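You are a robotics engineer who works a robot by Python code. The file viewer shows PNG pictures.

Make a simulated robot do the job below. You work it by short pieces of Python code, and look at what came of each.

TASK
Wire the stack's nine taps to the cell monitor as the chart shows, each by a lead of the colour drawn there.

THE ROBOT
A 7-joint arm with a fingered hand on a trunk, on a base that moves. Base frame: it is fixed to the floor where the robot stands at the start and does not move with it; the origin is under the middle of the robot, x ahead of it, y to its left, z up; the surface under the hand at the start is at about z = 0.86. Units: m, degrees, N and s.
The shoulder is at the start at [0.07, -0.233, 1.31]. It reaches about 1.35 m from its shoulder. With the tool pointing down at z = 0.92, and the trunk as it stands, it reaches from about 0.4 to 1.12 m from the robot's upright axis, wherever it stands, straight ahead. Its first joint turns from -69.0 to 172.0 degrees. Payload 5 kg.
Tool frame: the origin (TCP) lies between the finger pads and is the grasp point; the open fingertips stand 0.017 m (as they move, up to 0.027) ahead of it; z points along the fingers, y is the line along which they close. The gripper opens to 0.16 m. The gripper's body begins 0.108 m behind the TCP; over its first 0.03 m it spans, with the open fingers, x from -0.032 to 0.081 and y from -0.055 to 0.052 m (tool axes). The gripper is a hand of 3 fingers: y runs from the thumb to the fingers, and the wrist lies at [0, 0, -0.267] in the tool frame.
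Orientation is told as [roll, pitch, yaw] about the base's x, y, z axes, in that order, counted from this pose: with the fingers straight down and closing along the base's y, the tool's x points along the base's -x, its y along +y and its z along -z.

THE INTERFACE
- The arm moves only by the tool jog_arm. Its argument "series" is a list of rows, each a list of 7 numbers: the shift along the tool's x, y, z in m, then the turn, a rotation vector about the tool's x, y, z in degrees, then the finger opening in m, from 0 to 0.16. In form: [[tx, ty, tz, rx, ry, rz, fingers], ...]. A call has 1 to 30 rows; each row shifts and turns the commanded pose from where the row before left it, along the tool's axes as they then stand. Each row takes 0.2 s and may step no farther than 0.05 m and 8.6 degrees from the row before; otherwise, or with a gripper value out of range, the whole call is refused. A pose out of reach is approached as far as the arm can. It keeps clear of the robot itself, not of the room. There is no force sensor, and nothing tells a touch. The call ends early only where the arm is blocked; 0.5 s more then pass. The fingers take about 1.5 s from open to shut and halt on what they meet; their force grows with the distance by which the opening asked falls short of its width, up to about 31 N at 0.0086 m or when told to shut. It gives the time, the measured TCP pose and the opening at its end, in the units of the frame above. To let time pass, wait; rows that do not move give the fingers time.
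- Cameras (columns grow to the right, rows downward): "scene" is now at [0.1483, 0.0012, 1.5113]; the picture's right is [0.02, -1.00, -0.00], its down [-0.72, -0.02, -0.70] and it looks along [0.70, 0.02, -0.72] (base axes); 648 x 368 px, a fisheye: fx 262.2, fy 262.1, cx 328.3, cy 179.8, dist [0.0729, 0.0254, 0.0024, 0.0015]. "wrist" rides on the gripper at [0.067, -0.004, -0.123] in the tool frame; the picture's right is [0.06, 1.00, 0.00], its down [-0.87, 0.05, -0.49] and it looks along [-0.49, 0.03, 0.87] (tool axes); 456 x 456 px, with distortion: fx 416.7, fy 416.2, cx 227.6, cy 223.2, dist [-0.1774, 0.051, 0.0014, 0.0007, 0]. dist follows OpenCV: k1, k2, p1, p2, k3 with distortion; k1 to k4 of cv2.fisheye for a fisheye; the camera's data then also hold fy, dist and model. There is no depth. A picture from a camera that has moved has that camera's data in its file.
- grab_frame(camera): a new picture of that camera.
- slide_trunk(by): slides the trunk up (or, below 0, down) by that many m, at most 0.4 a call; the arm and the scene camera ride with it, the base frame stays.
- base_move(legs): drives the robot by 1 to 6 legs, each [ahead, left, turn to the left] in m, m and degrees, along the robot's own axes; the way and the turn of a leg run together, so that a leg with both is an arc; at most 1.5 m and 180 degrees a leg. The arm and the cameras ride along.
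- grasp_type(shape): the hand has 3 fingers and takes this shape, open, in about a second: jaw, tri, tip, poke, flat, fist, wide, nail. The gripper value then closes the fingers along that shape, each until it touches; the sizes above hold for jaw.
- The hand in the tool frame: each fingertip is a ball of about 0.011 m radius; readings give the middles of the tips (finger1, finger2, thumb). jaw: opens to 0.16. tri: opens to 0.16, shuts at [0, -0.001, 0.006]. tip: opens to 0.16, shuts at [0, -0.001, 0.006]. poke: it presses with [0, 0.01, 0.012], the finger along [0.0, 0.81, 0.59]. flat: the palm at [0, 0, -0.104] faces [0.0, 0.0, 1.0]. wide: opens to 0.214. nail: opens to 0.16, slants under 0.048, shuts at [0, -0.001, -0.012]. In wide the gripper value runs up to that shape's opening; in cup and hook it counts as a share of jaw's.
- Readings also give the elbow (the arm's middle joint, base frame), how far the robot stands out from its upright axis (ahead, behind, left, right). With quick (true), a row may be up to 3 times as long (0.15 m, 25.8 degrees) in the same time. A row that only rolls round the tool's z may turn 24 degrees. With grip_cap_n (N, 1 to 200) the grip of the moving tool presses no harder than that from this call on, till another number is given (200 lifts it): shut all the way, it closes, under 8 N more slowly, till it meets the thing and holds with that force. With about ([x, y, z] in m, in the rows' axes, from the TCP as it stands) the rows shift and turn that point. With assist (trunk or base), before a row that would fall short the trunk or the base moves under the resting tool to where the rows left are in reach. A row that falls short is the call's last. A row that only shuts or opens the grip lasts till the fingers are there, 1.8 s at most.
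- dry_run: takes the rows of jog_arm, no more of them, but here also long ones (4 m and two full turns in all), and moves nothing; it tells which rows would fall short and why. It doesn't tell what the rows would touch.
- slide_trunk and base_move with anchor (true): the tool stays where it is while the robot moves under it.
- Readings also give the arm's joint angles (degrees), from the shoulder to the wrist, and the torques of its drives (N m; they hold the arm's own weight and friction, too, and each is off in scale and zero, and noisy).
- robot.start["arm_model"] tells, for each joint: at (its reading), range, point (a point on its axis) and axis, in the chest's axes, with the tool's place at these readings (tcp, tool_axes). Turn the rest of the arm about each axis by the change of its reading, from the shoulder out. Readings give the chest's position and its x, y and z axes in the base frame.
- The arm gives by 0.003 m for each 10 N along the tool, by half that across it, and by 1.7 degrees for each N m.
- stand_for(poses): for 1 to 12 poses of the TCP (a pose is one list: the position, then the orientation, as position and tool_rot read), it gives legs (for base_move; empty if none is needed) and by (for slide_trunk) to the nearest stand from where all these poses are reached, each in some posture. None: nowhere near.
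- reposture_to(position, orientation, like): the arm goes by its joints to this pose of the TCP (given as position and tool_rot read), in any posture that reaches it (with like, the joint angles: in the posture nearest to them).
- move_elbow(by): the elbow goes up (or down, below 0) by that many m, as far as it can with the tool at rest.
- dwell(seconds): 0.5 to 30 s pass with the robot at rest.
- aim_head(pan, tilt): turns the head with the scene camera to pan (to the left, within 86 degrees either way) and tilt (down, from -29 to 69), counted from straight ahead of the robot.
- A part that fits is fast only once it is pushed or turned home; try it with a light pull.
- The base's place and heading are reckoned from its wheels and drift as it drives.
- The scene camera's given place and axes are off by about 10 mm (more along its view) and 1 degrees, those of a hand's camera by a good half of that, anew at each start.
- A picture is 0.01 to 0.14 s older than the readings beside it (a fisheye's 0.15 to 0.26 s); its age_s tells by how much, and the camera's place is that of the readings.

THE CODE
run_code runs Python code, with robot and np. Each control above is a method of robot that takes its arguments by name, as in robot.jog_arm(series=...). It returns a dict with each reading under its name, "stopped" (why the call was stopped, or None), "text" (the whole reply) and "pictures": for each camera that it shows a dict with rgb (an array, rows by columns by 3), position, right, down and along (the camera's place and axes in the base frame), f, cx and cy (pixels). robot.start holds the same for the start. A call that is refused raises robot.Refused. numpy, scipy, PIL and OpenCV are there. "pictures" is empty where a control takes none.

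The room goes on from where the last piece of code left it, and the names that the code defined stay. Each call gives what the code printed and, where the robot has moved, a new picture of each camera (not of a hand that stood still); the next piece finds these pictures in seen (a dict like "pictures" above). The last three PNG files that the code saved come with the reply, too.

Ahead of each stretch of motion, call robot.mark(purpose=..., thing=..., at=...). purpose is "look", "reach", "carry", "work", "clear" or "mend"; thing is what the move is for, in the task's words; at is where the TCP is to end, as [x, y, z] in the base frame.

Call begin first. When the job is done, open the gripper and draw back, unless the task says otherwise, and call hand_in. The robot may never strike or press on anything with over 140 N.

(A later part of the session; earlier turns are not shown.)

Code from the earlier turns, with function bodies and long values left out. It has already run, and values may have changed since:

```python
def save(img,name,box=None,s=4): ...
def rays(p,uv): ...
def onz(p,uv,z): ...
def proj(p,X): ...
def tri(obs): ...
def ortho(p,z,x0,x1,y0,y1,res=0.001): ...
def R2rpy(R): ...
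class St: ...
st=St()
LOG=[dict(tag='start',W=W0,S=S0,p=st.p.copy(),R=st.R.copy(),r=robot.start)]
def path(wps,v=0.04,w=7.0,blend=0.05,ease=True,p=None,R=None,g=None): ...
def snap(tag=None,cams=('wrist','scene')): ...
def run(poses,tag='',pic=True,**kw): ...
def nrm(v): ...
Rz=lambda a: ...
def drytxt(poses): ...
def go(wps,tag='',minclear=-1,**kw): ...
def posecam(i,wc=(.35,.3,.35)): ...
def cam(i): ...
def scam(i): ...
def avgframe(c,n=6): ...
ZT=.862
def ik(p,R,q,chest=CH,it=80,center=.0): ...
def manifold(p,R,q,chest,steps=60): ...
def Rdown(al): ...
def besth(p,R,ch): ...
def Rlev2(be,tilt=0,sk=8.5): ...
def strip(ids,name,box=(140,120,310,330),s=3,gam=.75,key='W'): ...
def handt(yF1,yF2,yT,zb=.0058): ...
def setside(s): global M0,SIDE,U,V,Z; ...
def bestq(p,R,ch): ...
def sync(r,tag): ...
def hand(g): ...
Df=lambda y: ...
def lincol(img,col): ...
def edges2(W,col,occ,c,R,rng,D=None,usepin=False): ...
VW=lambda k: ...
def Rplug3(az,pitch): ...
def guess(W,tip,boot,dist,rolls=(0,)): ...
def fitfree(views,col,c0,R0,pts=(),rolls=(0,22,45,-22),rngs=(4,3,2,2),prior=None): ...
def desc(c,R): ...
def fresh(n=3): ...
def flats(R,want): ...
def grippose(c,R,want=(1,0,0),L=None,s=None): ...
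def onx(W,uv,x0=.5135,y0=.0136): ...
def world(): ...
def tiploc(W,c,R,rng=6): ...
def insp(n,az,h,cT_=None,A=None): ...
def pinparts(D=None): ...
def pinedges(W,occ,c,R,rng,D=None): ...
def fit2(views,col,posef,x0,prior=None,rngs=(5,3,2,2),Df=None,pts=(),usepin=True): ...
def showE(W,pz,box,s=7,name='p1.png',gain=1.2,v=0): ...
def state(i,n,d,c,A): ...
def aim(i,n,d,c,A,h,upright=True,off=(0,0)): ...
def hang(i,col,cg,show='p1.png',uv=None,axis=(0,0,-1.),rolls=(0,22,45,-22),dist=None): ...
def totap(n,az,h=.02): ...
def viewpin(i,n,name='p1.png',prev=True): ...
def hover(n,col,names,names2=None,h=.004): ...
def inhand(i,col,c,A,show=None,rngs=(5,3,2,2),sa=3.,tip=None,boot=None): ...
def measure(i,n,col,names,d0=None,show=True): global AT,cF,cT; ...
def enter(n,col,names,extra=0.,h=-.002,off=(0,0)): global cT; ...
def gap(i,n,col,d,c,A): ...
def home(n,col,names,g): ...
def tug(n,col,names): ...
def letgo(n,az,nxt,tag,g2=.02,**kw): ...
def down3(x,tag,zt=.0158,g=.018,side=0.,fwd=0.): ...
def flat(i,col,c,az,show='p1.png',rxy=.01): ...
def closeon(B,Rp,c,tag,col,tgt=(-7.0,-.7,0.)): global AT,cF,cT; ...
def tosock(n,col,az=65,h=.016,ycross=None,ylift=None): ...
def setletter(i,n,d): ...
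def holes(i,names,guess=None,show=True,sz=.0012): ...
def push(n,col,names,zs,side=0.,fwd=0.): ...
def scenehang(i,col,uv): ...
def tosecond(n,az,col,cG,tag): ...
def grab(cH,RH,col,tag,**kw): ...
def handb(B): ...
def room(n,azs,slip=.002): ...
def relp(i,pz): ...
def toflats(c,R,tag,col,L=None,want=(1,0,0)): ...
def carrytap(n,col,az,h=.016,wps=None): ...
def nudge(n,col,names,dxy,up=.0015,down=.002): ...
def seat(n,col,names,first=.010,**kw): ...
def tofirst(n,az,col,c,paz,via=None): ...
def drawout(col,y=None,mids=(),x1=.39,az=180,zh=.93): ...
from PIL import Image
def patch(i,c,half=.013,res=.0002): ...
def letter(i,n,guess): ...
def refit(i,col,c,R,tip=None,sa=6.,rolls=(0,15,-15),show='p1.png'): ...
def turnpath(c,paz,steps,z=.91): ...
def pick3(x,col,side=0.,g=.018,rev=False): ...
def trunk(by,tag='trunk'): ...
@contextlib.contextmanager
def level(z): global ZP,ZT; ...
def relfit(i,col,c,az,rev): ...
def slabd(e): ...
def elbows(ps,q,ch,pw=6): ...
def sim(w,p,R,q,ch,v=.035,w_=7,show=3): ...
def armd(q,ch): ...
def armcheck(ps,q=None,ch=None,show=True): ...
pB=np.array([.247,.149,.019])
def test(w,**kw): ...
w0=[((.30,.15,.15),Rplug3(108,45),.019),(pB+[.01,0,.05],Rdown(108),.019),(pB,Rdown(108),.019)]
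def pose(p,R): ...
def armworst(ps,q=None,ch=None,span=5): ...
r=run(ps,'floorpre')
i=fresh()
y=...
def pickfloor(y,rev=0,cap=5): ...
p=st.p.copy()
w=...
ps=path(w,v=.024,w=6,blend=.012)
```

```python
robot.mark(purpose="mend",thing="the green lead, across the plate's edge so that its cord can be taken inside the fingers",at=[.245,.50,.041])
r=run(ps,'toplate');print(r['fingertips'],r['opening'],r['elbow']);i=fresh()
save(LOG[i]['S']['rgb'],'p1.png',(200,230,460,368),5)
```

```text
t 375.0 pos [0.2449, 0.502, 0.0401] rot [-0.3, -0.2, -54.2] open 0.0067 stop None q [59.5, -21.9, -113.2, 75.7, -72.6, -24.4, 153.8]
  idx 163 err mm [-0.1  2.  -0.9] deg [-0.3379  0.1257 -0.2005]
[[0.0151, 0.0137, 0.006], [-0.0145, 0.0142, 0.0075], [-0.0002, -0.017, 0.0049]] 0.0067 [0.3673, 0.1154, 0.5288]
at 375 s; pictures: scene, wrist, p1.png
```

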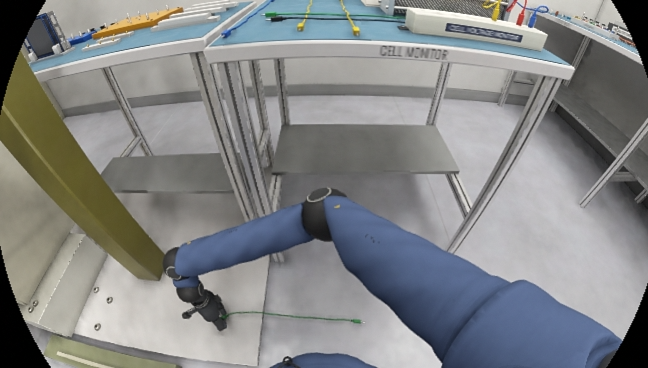

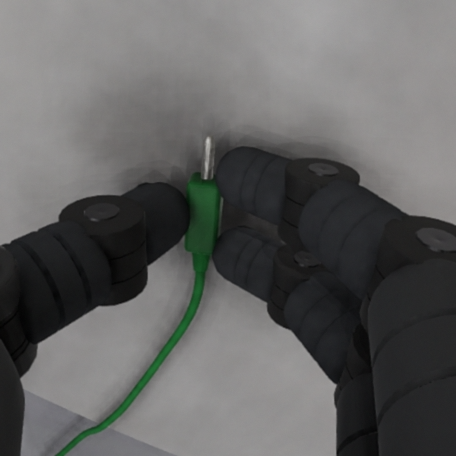

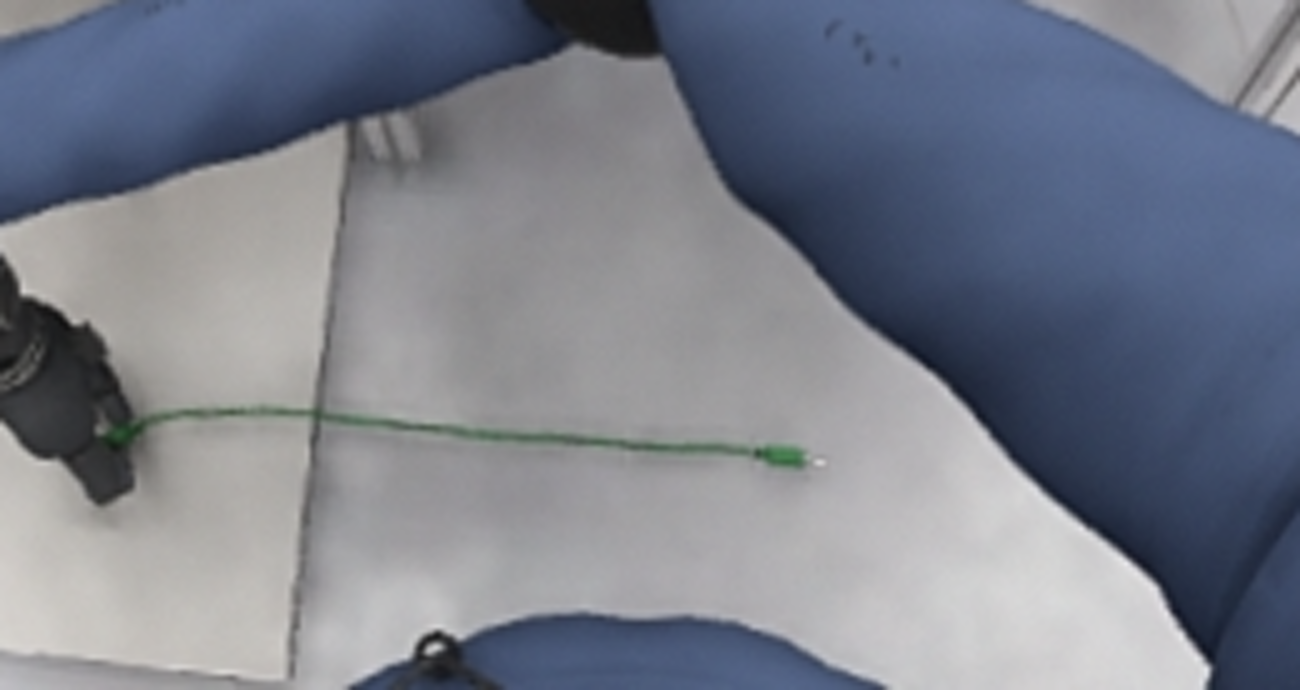

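```python
p=st.p.copy()
r=run([(p-[0,0,.001],st.R,.022)],'rel',grip_cap_n=200,pic=False)
robot.mark(purpose="mend",thing="the green lead's cord where it bridges the plate's edge",at=[.283,.314,.018])
w=[(p+[0,-.004,.025],Rdown(132),.026),((.265,.40,.085),Rdown(200),.03),((.282,.314,.062),Rdown(267),.03)]
ps=path(w,v=.03,w=7.8,blend=.012);assert 'every row' in drytxt(ps) and armworst(ps)>.03
r=run(ps,'cordpre');i=fresh();print(r['elbow'])
save((255*(LOG[i]['W']['rgb']/255.)**.8).astype(np.uint8),'p1.png',None,2.5)
```

```text
t 376.4 pos [0.2448, 0.5011, 0.0394] rot [-0.2, 0.0, -54.2] open 0.0207 stop None q [59.5, -21.8, -113.3, 75.7, -72.4, -24.6, 153.7]
  idx 164 err mm [-0.2  1.1 -0.6] deg [-0.1173  0.162  -0.2   ]
worst-case arm clearance cm [12, 11, 11, 11, 10, 10, 9, 8, 7, 4, 3, 2, 2, 1, 1, 0, 2, 1, 1, 1]
Traceback (most recent call last):
  File "code204", line 5, in <module>
    ps=path(w,v=.03,w=7.8,blend=.012);assert 'every row' in drytxt(ps) and armworst(ps)>.03
                                             ^^^^^^^^^^^^^^^^^^^^^^^^^^^^^^^^^^^^^^^^^^^^^^
AssertionError
at 376 s; pictures: scene, wrist
```

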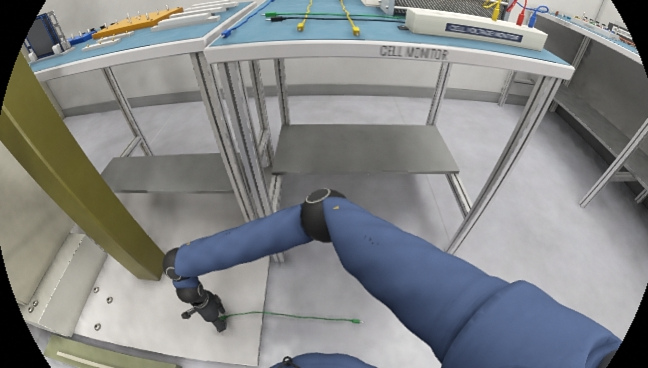

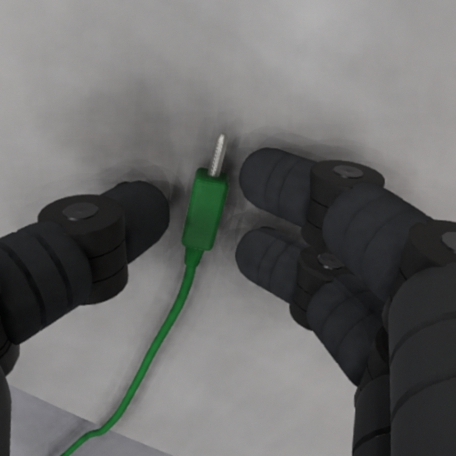

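```python
r=LOG[-1]['r'];ch=np.array(r['chest position']);q=np.array(r['joint angles'])
for dz in (0,-.06,-.10):
    c_=ch+[0,0,dz];q_=ik(st.p,st.R,q,c_)[0];print(dz,np.round(q_));m,o=armcheck(ps,q_,c_);armworst(ps,q_,c_)
    mm=manifold(ps[-1][0],ps[-1][1],o[-1][0],c_,12);mm.sort(key=lambda a:a[1][2])
    print([(int(a[0][4]),np.round(a[1],2).tolist(),int(min(armd(a[0],c_).values())*100)) for a in mm[::2]])
```

```text
0 [  59.  -22. -113.   76.  -72.  -25.  154.]
arm clearance cm [13, 12, 12, 12, 11, 11, 11, 11, 11, 11, 11, 11, 11, 11, 11, 12, 12, 12, 12, 12] worst legL marg 3 ikerr 0.000 end elbow [ 0.45 -0.04  0.59]
worst-case arm clearance cm [12, 11, 11, 11, 10, 10, 9, 8, 7, 4, 3, 2, 2, 1, 1, 0, 2, 1, 1, 1]
[(-82, [0.39, -0.09, 0.47], 11), (-74, [0.43, -0.07, 0.53], 12), (-65, [0.45, -0.04, 0.59], 12), (-57, [0.46, 0.0, 0.65], 8), (-48, [0.46, 0.05, 0.71], 3), (-38, [0.45, 0.11, 0.76], 0)]
-0.06 [  63.  -21. -109.   82.  -77.  -23.  159.]
arm clearance cm [11, 10, 10, 10, 10, 10, 10, 10, 10, 10, 10, 11, 11, 11, 11, 11, 11, 12, 12, 12] worst legL marg 0 ikerr 0.000 end elbow [ 0.47 -0.03  0.58]
worst-case arm clearance cm [11, 10, 10, 10, 10, 10, 8, 7, 6, 5, 5, 4, 1, 1, 1, 0, 0, 0, 1, 0]
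[(-81, [0.44, -0.08, 0.49], 12), (-72, [0.46, -0.05, 0.55], 12), (-63, [0.47, -0.01, 0.61], 11), (-53, [0.47, 0.03, 0.68], 5), (-43, [0.46, 0.08, 0.73], 0)]
-0.1 [  65.  -21. -107.   85.  -81.  -22.  162.]
arm clearance cm [10, 10, 10, 10, 10, 10, 10, 10, 10, 10, 10, 10, 11, 11, 11, 11, 11, 12, 12, 12] worst legL marg 1 ikerr 0.000 end elbow [ 0.48 -0.03  0.58]
worst-case arm clearance cm [10, 10, 10, 10, 9, 9, 9, 9, 5, 4, 4, 3, 3, 2, 2, 1, 1, 1, 0, 0]
[(-82, [0.45, -0.07, 0.48], 12), (-72, [0.47, -0.04, 0.55], 12), (-63, [0.48, -0.01, 0.62], 11), (-52, [0.47, 0.04, 0.68], 5), (-42, [0.45, 0.09, 0.74], 0)]
at 376 s; pictures: none, as the robot has not moved
```

```python
w=[(p+[0,-.004,.022],Rdown(132),.026),((.262,.41,.068),Rdown(200),.03),((.282,.314,.060),Rdown(267),.03)]
ps=path(w,v=.03,w=7.8,blend=.012);assert 'every row' in drytxt(ps)
r=run(ps[:11],'cordpre',pic=False);d=min(armd(np.array(r['joint angles']),np.array(r['chest position'])).values());print(r['elbow'],d)
if d>.075 and not r['stopped']:
    r=run(ps[11:],'cordpre');print(r['elbow'],min(armd(np.array(r['joint angles']),np.array(r['chest position'])).values()))
    i=fresh();save((255*(LOG[i]['W']['rgb']/255.)**.8).astype(np.uint8),'p1.png',None,2.5)
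```

```text
t 379.0 pos [0.2647, 0.4048, 0.0663] rot [0.1, -0.1, 23.8] open 0.0281 stop None q [68.7, -14.4, -118.4, 91.4, -67.6, -21.4, 83.1]
  idx 165 err mm [ 1.5499  0.3203 -1.24  ] deg [ 0.1319 -0.0511 -0.0526]
[0.4297, 0.0459, 0.5875] 0.11296547196404325
t 381.4 pos [0.2829, 0.3138, 0.0582] rot [0.0, -0.2, 87.1] open 0.0282 stop None q [72.6, -7.5, -123.5, 99.4, -61.8, -22.2, 19.5]
  idx 166 err mm [ 0.9 -0.2 -1.8] deg [ 0.1997 -0.0103  0.1   ]
[0.4606, -0.0236, 0.6179] 0.11839819847728045
at 381 s; pictures: scene, wrist, p1.png
```

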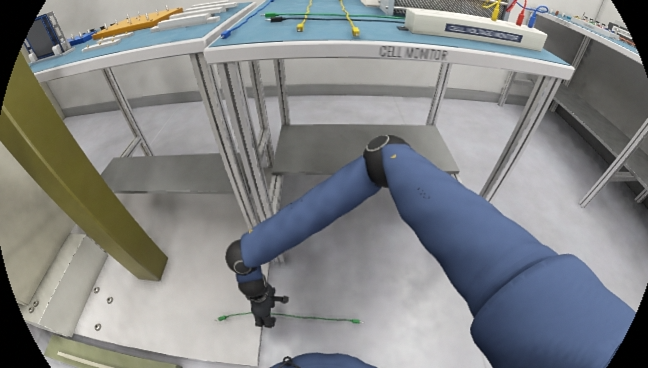

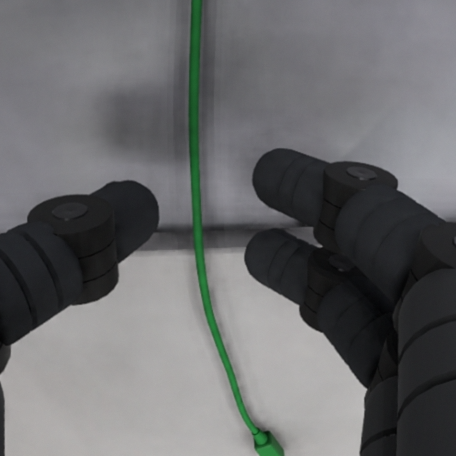

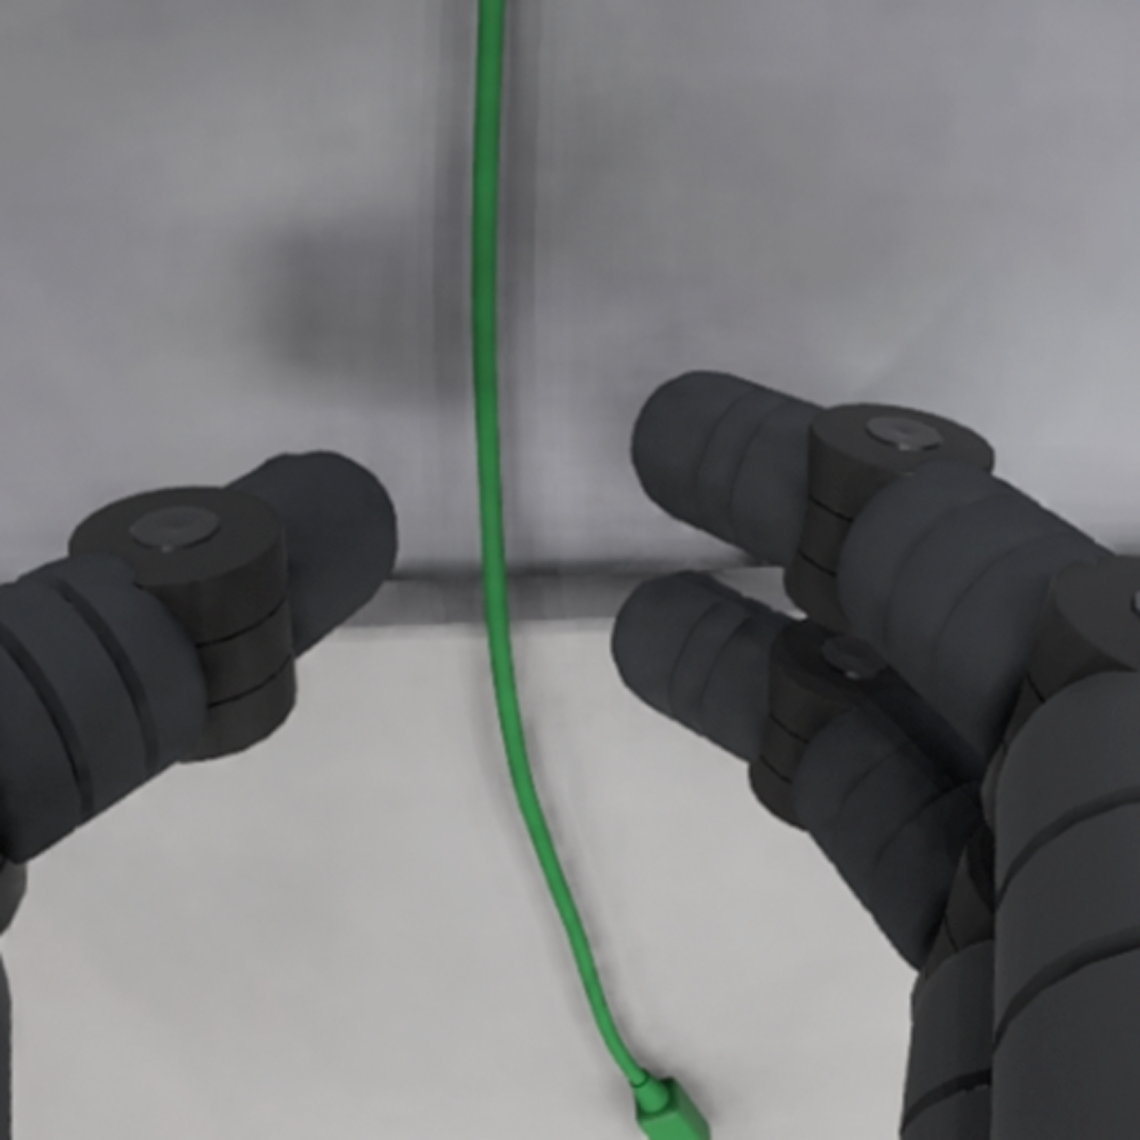

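```python
W=cam(i);e0=onz(W,np.array([[185,230.6],[225,229]]),.0036);print('foot of edge',e0)
for h in (.014,.017,.02,.023): print(h,onz(W,np.array([[185,250.],[225,248.6]]),h)[:,1])
def cordline(W,rows=None,cols=None):
    g=lincol(W['rgb'],'green');out=[]
    for v in (rows if rows is not None else cols):
        s=g[v] if rows is not None else g[:,v];j=s.argmax()
        if s[j]<25: continue
        a=np.arange(max(j-12,0),min(j+13,456));w_=np.clip(s[a]-s[j]*.15,0,None);c=(a*w_).sum()/w_.sum();wd=(s[a]>s[j]*.5).sum()
        out.append((c,v,wd) if rows is not None else (v,c,wd))
    return np.array(out)
C1=cordline(W,rows=range(0,420,2));W2=cam(164);C2=cordline(W2,rows=range(300,456,1))
# intersect: for each ray of the near view find the height at which it falls on the cord in the other view
for u,v,wd in C1[::8]:
    zs=np.arange(.002,.04,.0002);P=np.array([onz(W,np.array([[u,v]]),z)[0] for z in zs]);uv=proj(W2,P)
    D=np.linalg.norm(uv[:,None]-C2[None,:,:2],axis=2).min(1);j=D.argmin();print(int(v),wd,np.round(P[j],4),round(D[j],1),'| at z .018',np.round(onz(W,np.array([[u,v]]),.018)[0][:2],4))
```

```text
foot of edge [[0.2943 0.349  0.0036]
 [0.275  0.348  0.0036]]
0.014 [0.3533 0.3525]
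0.017 [0.3514 0.3505]
0.02 [0.3494 0.3486]
0.023 [0.3474 0.3466]
Traceback (most recent call last):
  File "code207", line 11, in <module>
    C1=cordline(W,rows=range(0,420,2));W2=cam(164);C2=cordline(W2,rows=range(300,456,1))
                                          ~~~^^^^^
  File "code20", line 10, in cam
    def cam(i): return corr(posecam(i)[0],CC)
                            ~~~~~~~^^^
  File "code20", line 5, in posecam
    L=LOG[i];W=dict(L['W']);p,R=toolfromcam(W)
               ~~~~^^^^^^^^
TypeError: 'NoneType' object is not iterable
at 381 s; pictures: none, as the robot has not moved
```

```python
g=lincol(W['rgb'],'green');res=[]
for v in range(4,400,16):
    s=g[v-3:v+4].mean(0);j=s.argmax();a=np.arange(j-14,j+15);ss=s[a]-np.median(np.r_[s[j-22:j-14],s[j+15:j+23]]);hm=ss.max()*.5
    l=np.interp(hm,ss[:15],a[:15]) if False else None
    xs=np.arange(j-14,j+14,.02);si=np.interp(xs,a,ss);m_=xs[si>hm];u0,u1=m_[0],m_[-1]
    d0,d1=rays(W,np.array([[u0,v],[u1,v]]));ang=np.arccos(nrm(d0)@nrm(d1));res.append((v,(u0+u1)/2,ang,nrm(d0+d1)))
# scale by the part that lies on the floor
v,u,ang,d=res[0];dia=ang*(.0056-W['position'][2])/d[2];print('dia',dia)
for v,u,ang,d in res: print(v,np.round(W['position']+d*dia/ang,4),np.round(onz(W,np.array([[u,v]]),.019)[0][:2],4))
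```

```text
dia 0.003564046165690141
4 [0.2866 0.248  0.0056] [0.2858 0.2479]
20 [0.2868 0.2539 0.0073] [0.2861 0.2534]
36 [0.2871 0.2598 0.0076] [0.2864 0.2589]
52 [0.2873 0.2657 0.0097] [0.2867 0.2646]
68 [0.2876 0.2717 0.0106] [0.287  0.2704]
84 [0.2877 0.2775 0.0126] [0.2872 0.2763]
100 [0.2878 0.2835 0.014 ] [0.2875 0.2824]
116 [0.2879 0.2895 0.0158] [0.2877 0.2886]
132 [0.2884 0.2978 0.01  ] [0.2877 0.295 ]
148 [0.2883 0.3042 0.0117] [0.2878 0.3017]
164 [0.2885 0.3128 0.0079] [0.2877 0.3085]
180 [0.2884 0.3201 0.0086] [0.2877 0.3156]
196 [0.2881 0.3267 0.0111] [0.2876 0.3229]
212 [0.2879 0.3334 0.0137] [0.2875 0.3305]
228 [0.287  0.3358 0.0236] [0.2873 0.3385]
244 [0.2868 0.344  0.0234] [0.2871 0.3468]
260 [0.2864 0.3529 0.0228] [0.2866 0.3555]
276 [0.2858 0.3637 0.0203] [0.2859 0.3647]
292 [0.2848 0.3733 0.0202] [0.2849 0.3743]
308 [0.2833 0.3812 0.0228] [0.2835 0.3845]
324 [0.2811 0.3876 0.0271] [0.2814 0.3953]
340 [0.2785 0.4025 0.0233] [0.2786 0.4068]
356 [0.2756 0.4101 0.0272] [0.2755 0.4191]
372 [0.2722 0.4256 0.0247] [0.272  0.4323]
388 [0.2692 0.4402 0.0239] [0.269  0.4465]
at 381 s; pictures: none, as the robot has not moved
```

```python
err=posecam(i)[1]-st.p;p=np.array([.2880,.3205,.0182])-err*[1,1,.5];R=Rdown(268.5)
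ps=path([(p+[0,0,.014],R,.024),(p,R,.022)],v=.013,w=5,blend=.004);assert 'every row' in drytxt(ps)
r=run(ps,'corddown');i=fresh();print(r['fingertips'],r['joint torques'])
strip([i],'p1.png',box=(90,90,350,370),s=3)
```

```text
t 382.9 pos [0.2864, 0.3203, 0.018] rot [0.3, 0.0, 88.3] open 0.0219 stop None q [69.8, -8.2, -125.2, 94.4, -59.2, -22.2, 14.4]
  idx 167 err mm [-1.0898 -0.0343 -0.8175] deg [ 0.0084  0.2999 -0.2   ]
[[0.0148, 0.0212, 0.0055], [-0.0153, 0.0208, 0.0063], [0.0002, -0.0208, 0.0033]] [42.2, -3.17, 8.01, 4.05, 1.02, -0.33, 0.31]
at 383 s; pictures: scene, wrist, p1.png
```

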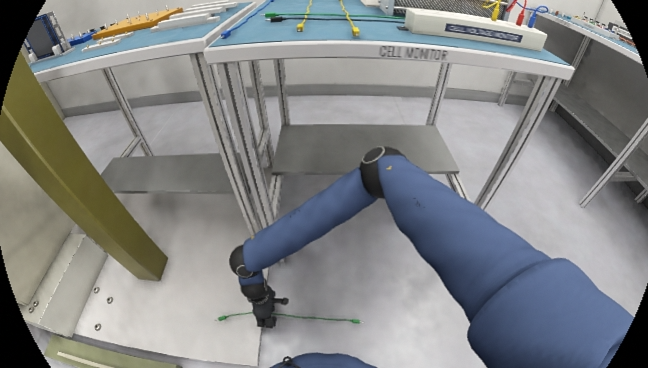

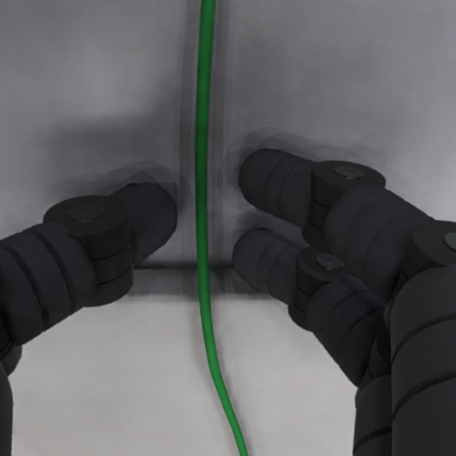

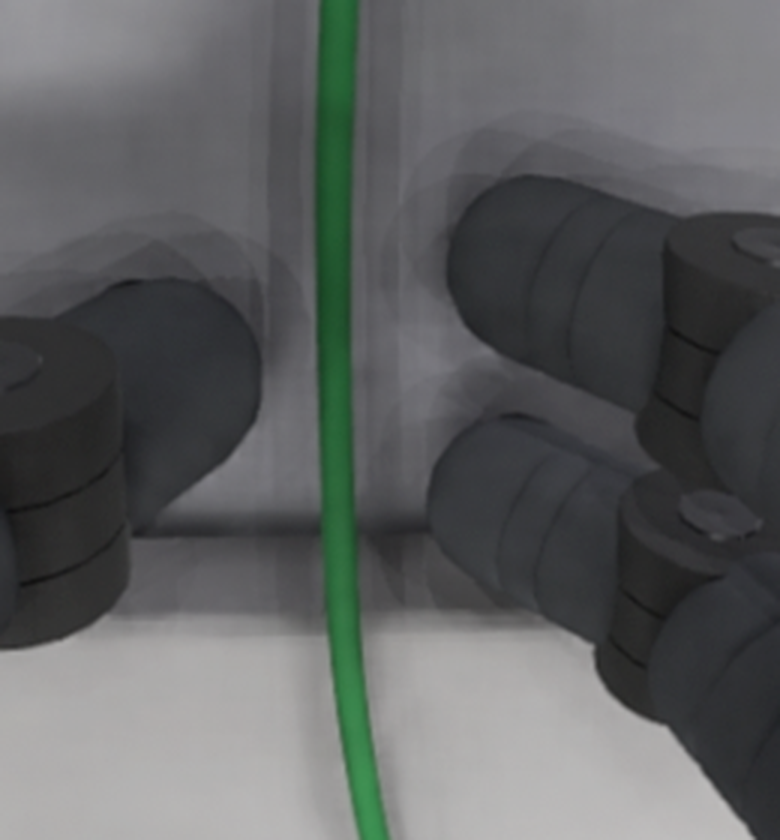

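```python
r=run([(st.p+[0,0,.0003],st.R,0.)]*3,'cordclose',grip_cap_n=200);i=fresh();print(r['fingertips'],r['opening'])
strip([i-1,i],'p1.png',box=(110,110,320,340),s=3)
```

```text
t 384.9 pos [0.2869, 0.3203, 0.0183] rot [0.1, 0.0, 88.2] open 0.0 stop None q [69.9, -8.2, -125.2, 94.5, -59.2, -22.3, 14.5]
  idx 168 err mm [-0.5898 -0.0343 -0.8175] deg [ 0.0029  0.1    -0.3   ]
[[0.0151, 0.0025, 0.006], [-0.0158, 0.0044, 0.0061], [0.0001, -0.0069, 0.0051]] 0.0
at 386 s; pictures: scene, wrist, p1.png
```

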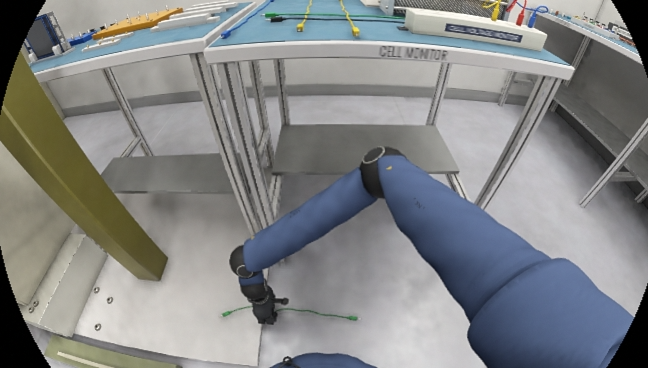

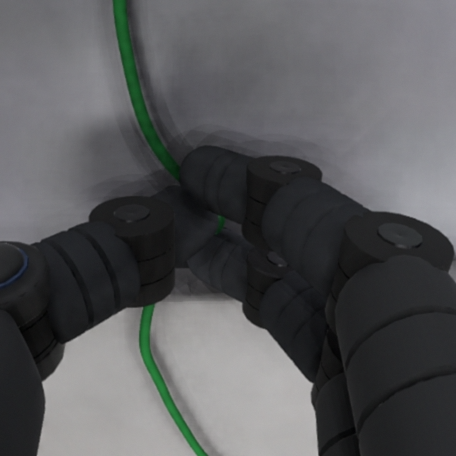

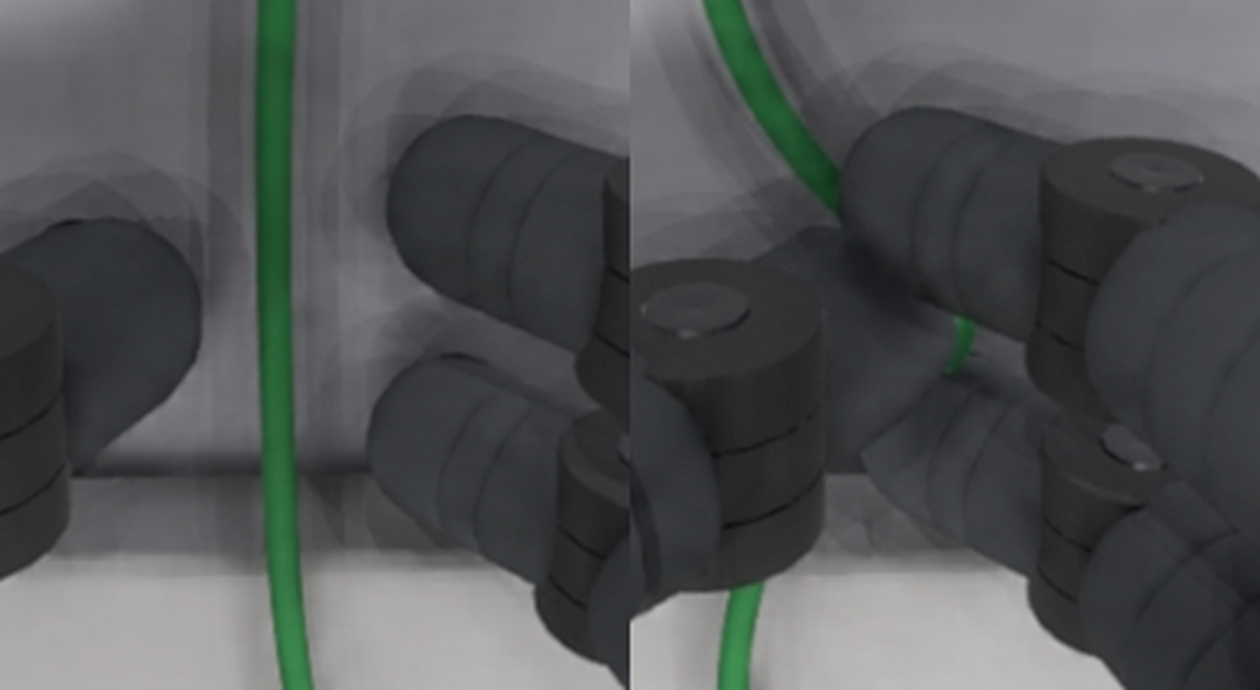

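```python
p=st.p.copy();r=run([(p+[0,-.002*k,z],st.R,0.) for k,z in enumerate((.004,.014,.028,.04))],'cordlift');i=fresh();print(r['fingertips'],r['opening'],r['elbow'])
strip([i-1,i],'p1.png',box=(90,90,320,360),s=2.8)
```

```text
t 386.9 pos [0.2894, 0.3142, 0.059] rot [0.2, 0.0, 88.2] open 0.0 stop None q [72.5, -7.1, -123.0, 98.9, -61.9, -21.7, 17.3]
  idx 169 err mm [ 1.9102 -0.1343 -0.1175] deg [ 0.0058  0.1999 -0.3   ]
[[0.015, 0.002, 0.0047], [-0.0154, 0.0037, 0.0058], [-0.0004, -0.0065, 0.004]] 0.0 [0.4605, -0.0254, 0.6118]
at 387 s; pictures: scene, wrist, p1.png
```

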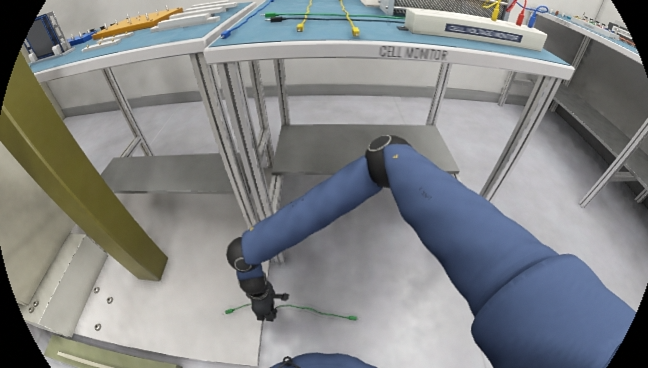

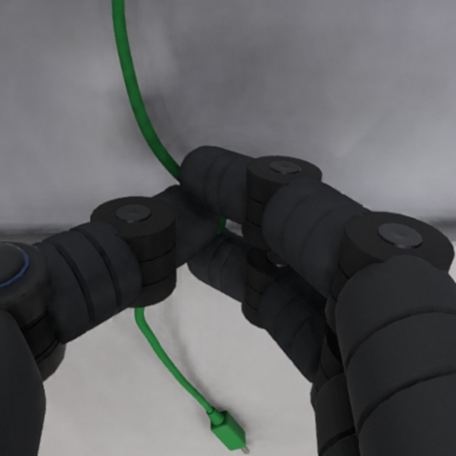

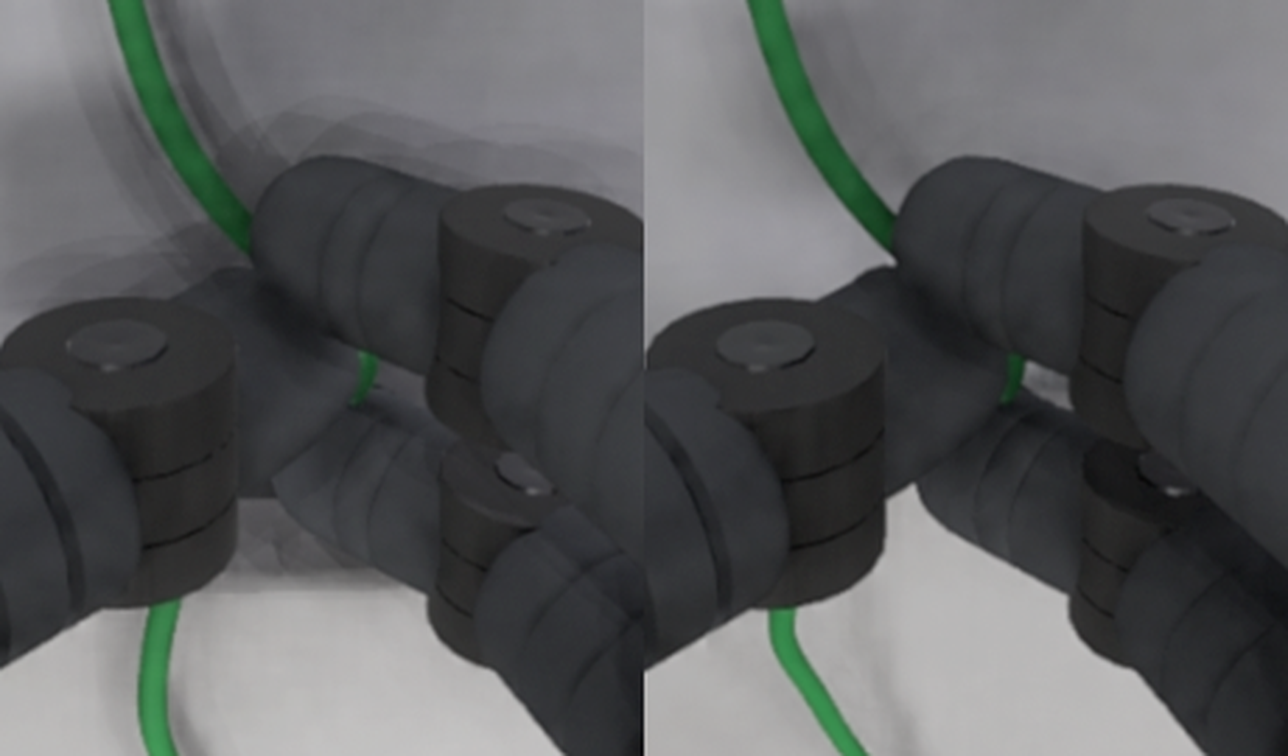

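```python
for zl,xm in ((.06,.34),(.06,.40),(.06,.30)):
    w=[((xm,.10,zl),Rdown(235),None),((xm+.01,-.14,zl),Rdown(200),None),((.35,-.24,.10),Rdown(180),None),((.35,-.25,.17),Rdown(175),None)]
    ps=path(w,v=.035,w=7,blend=.03);print(zl,xm,drytxt(ps));m,o=armcheck(ps);armworst(ps,span=3)
```

```text
0.06 0.34 every row is in reach
arm clearance cm [12, 11, 11, 12, 12, 9, 6, 5, 5, 6, 8, 12, 15, 16, 16, 16, 15, 14, 14, 14] worst legR marg 18 ikerr 0.000 end elbow [ 0.2  -0.61  0.71]
worst-case arm clearance cm [6, 6, 5, 5, 5, 5, 5, 5, 3, 2, 3, 6, 9, 12, 14, 15, 14, 14, 14, 14]
0.06 0.4 every row is in reach
arm clearance cm [11, 10, 10, 10, 11, 10, 7, 5, 5, 5, 6, 8, 10, 12, 13, 13, 14, 14, 14, 14, 14] worst legR marg 18 ikerr 0.000 end elbow [ 0.2  -0.62  0.7 ]
worst-case arm clearance cm [6, 5, 5, 5, 4, 4, 4, 4, 4, 3, 2, 3, 5, 9, 11, 12, 13, 14, 14, 14, 14]
0.06 0.3 every row is in reach
arm clearance cm [12, 12, 13, 14, 12, 9, 7, 5, 6, 7, 9, 14, 16, 18, 18, 17, 15, 14, 14, 14] worst legR marg 18 ikerr 0.000 end elbow [ 0.2  -0.61  0.71]
worst-case arm clearance cm [6, 6, 6, 6, 6, 6, 6, 5, 4, 3, 3, 7, 10, 15, 16, 16, 15, 14, 14, 14]
at 387 s; pictures: scene, wrist
```

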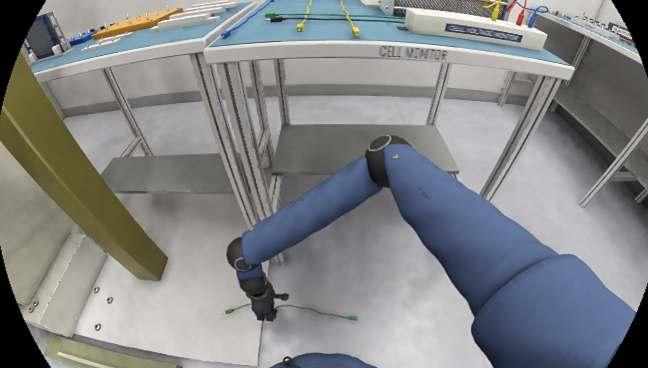

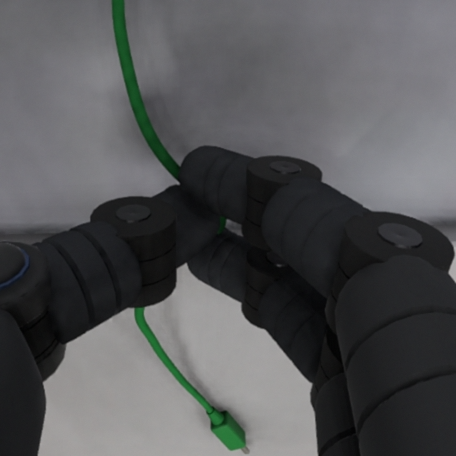

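```python
robot.mark(purpose="mend",thing="the green lead, back up onto the bench",at=[.80,.28,.885])
w=[((.31,.10,.06),Rdown(235),None),((.32,-.13,.06),Rdown(200),None),((.345,-.22,.11),Rdown(180),None),((.35,-.23,.22),Rdown(175),None)]
ps=path(w,v=.03,w=7,blend=.03);assert 'every row' in drytxt(ps) and armworst(ps,span=3)>.02
r=run(ps,'cordup');j=fresh();print(r['fingertips'],r['opening'],r['elbow'],r['stands out'])
strip([i,j],'p1.png',box=(90,90,320,360),s=2.8)
```

```text
worst-case arm clearance cm [6, 6, 6, 6, 6, 6, 6, 6, 5, 4, 3, 3, 4, 7, 10, 12, 14, 15, 15, 15, 15, 15, 15, 15]
t 392.5 pos [0.3508, -0.2307, 0.2202] rot [0.1, 0.1, -5.2] open 0.0 stop None q [86.5, 60.7, -119.3, 129.3, -65.0, -21.4, 69.5]
  idx 170 err mm [ 0.8 -0.7  0.2] deg [ 0.1085  0.0907 -0.2001]
[[0.015, 0.002, 0.0047], [-0.0154, 0.0037, 0.0058], [-0.0004, -0.0065, 0.004]] 0.0 [0.2397, -0.6023, 0.7601] [0.59, 0.28, 0.28, 0.802]
at 394 s; pictures: scene, wrist, p1.png
```

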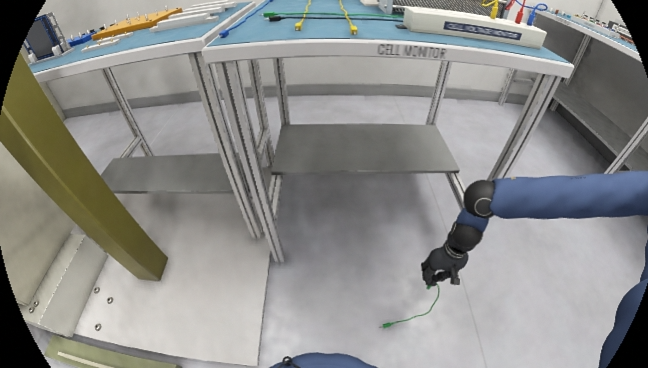

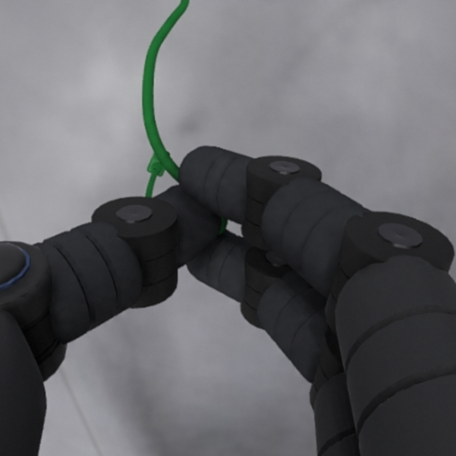

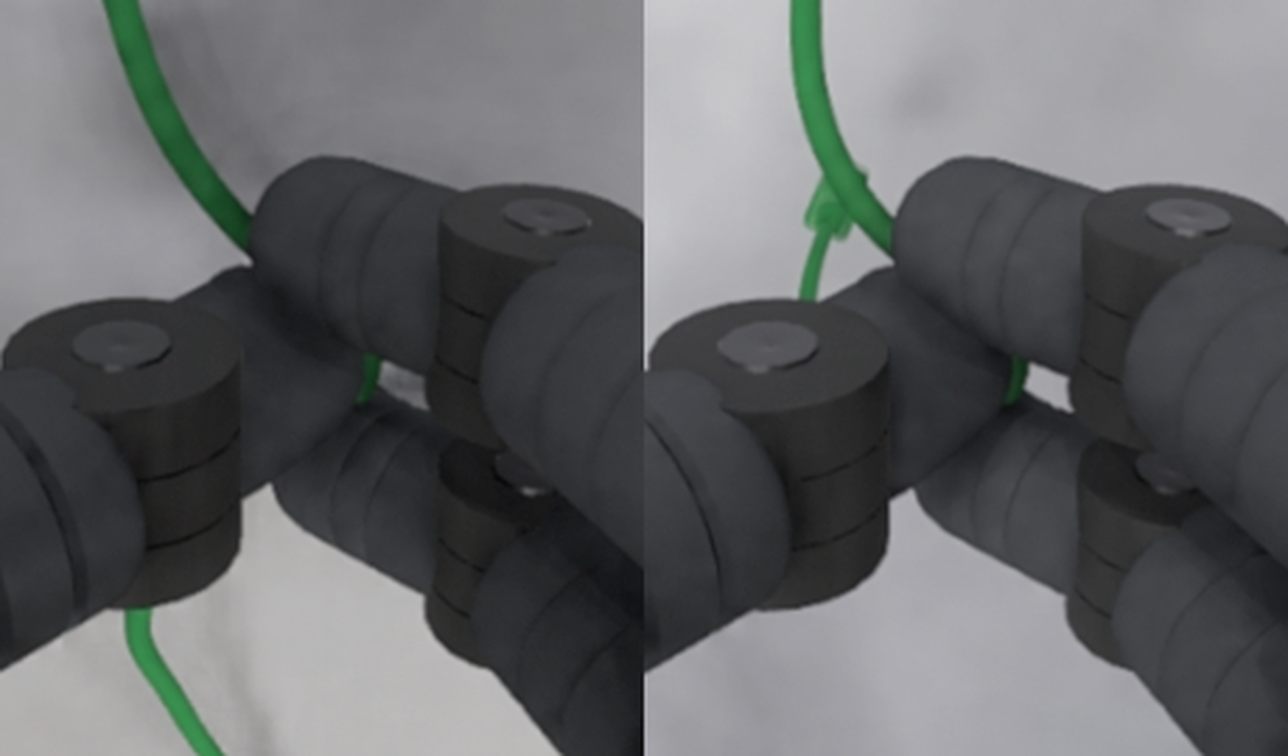

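```python
r=trunk(.4);snap();k=fresh()
held=(lincol(LOG[k]['W']['rgb'],'green')[165:182,160:182]>25).sum();print('cord pixels at the pinch',held)
if not r['stopped'] and held>30: r=trunk(.28);snap();k=fresh()
strip([j,k],'p1.png',box=(90,90,320,360),s=2.8);print(st.p,LOG[k]['p'])
```

```text
t 399.1 pos [0.352, -0.2308, 0.6188] rot [0.1, 0.2, -5.2] open 0.0 stop None q [86.4, 60.6, -119.2, 129.4, -65.1, -21.5, 69.7]
   None [0.243, -0.601, 1.1558] [-0.1282, 0.0999, 1.196] [0.591, 0.28, 0.28, 0.803] [[0.015, 0.002, 0.0047], [-0.0154, 0.0037, 0.0058], [-0.0004, -0.0065, 0.004]]
cord pixels at the pinch 195
t 403.1 pos [0.3512, -0.2296, 0.8992] rot [0.0, 0.2, -5.2] open 0.0 stop None q [85.7, 60.4, -118.9, 129.2, -65.2, -21.8, 69.8]
   None [0.2424, -0.598, 1.4404] [-0.1266, 0.0987, 1.4789] [0.592, 0.28, 0.28, 0.803] [[0.015, 0.002, 0.0047], [-0.0154, 0.0037, 0.0058], [-0.0004, -0.0065, 0.004]]
[ 0.35  -0.23   0.899] [ 0.3512 -0.2296  0.8992]
at 403 s; pictures: scene, wrist, p1.png
```

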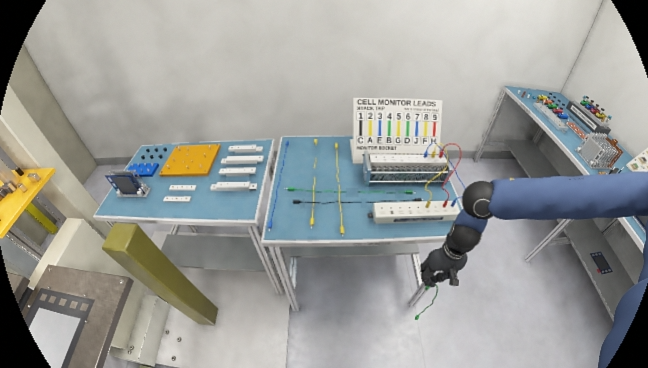

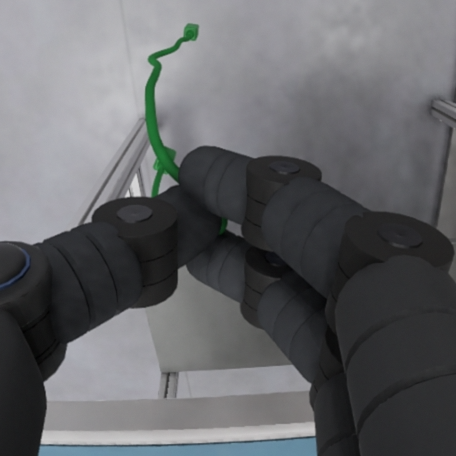

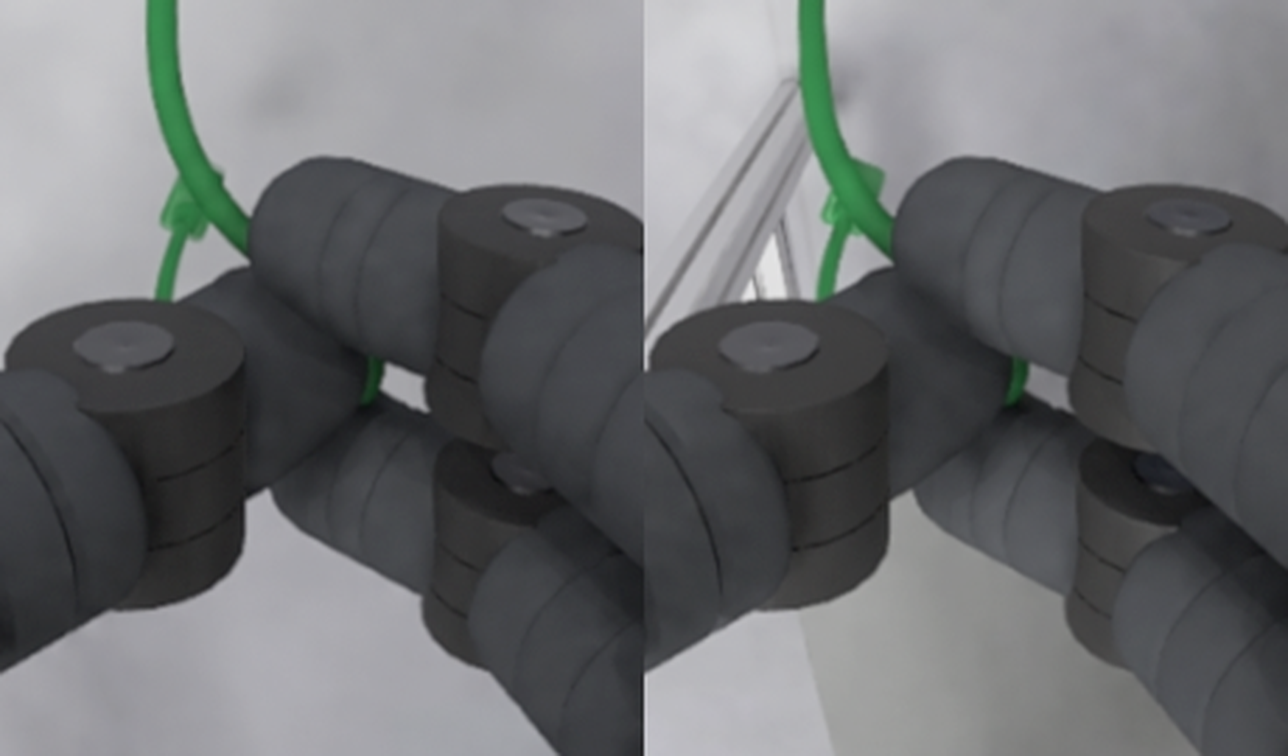

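```python
W=cam(k);Sc=scam(k);P,res=tri([(W,(191,32)),(Sc,(417,316))]);print('A rel TCP',P-LOG[k]['p'],res)
d=rays(W,np.array([[164,160.]]))[0]
for dz in (.13,.15,.17): print('B rel',W['position']+d*((LOG[k]['p'][2]-dz-W['position'][2])/d[2])-LOG[k]['p'])
S=avgframe('scene').astype(np.uint8);Sc['rgb']=S
o1=ortho(Sc,ZT+.003,.45,1.15,-.47,.45,res=.0015);o0=ortho(scam(127),ZT+.003,.45,1.15,-.47,.45,res=.0015)
Image.fromarray(np.concatenate([o0,o1],1)).save('p1.png')
```

```text
A rel TCP [-0.0429 -0.0197 -0.2644] [array([0.7, 0.7]), array([0.2, 0.2])]
B rel [ 0.0243 -0.0322 -0.13  ]
B rel [ 0.0317 -0.0355 -0.15  ]
B rel [ 0.0391 -0.0387 -0.17  ]
at 403 s; pictures: p1.png
```

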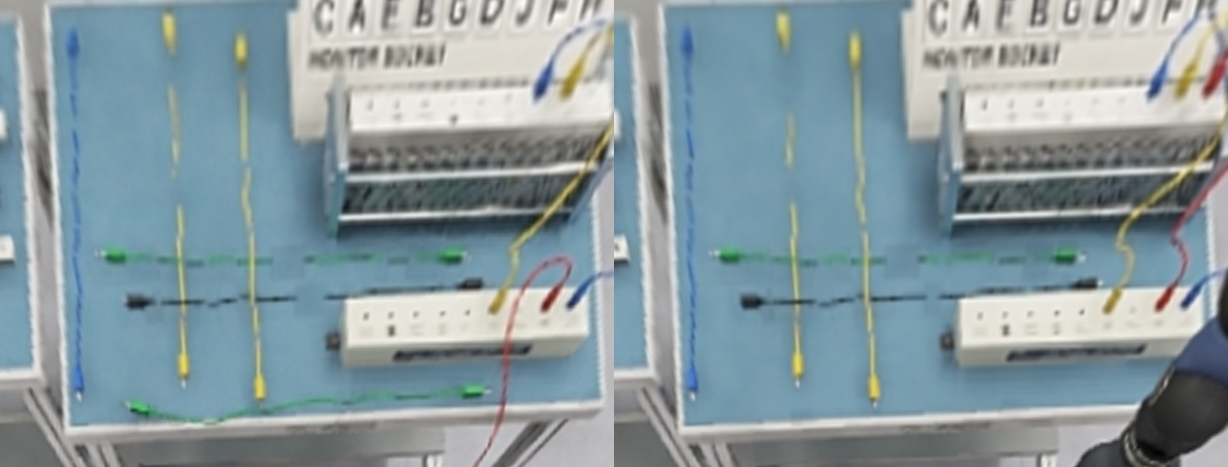

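```python
w=[((.38,-.12,1.08),Rdown(178),None),((.46,.10,1.19),Rdown(180),None),((.56,.138,1.18),None,None),((.60,.14,1.147),None,None),((.72,.145,1.10),None,None),((.82,.155,1.06),Rdown(175),None),((.84,.205,.965),Rdown(168),None),((.845,.235,.893),Rdown(165),None)]
r=go(w,'lay',v=.03,w=6,blend=.025,minclear=.005);i=fresh()
save(avgframe('scene').astype(np.uint8),'p1.png',(250,120,420,260),6)
```

```text
rows 37 clear: {'table': (np.float64(14.6), 36, 1)}
t 413.0 pos [0.8455, 0.236, 0.8921] rot [0.0, 0.2, -14.7] open 0.0 stop None q [83.5, -14.9, -130.3, 27.7, -63.5, 29.7, 66.8]
  idx 174 err mm [ 0.5  1.  -0.9] deg [0.0513 0.1933 0.3   ]
at 413 s; pictures: scene, wrist, p1.png
```

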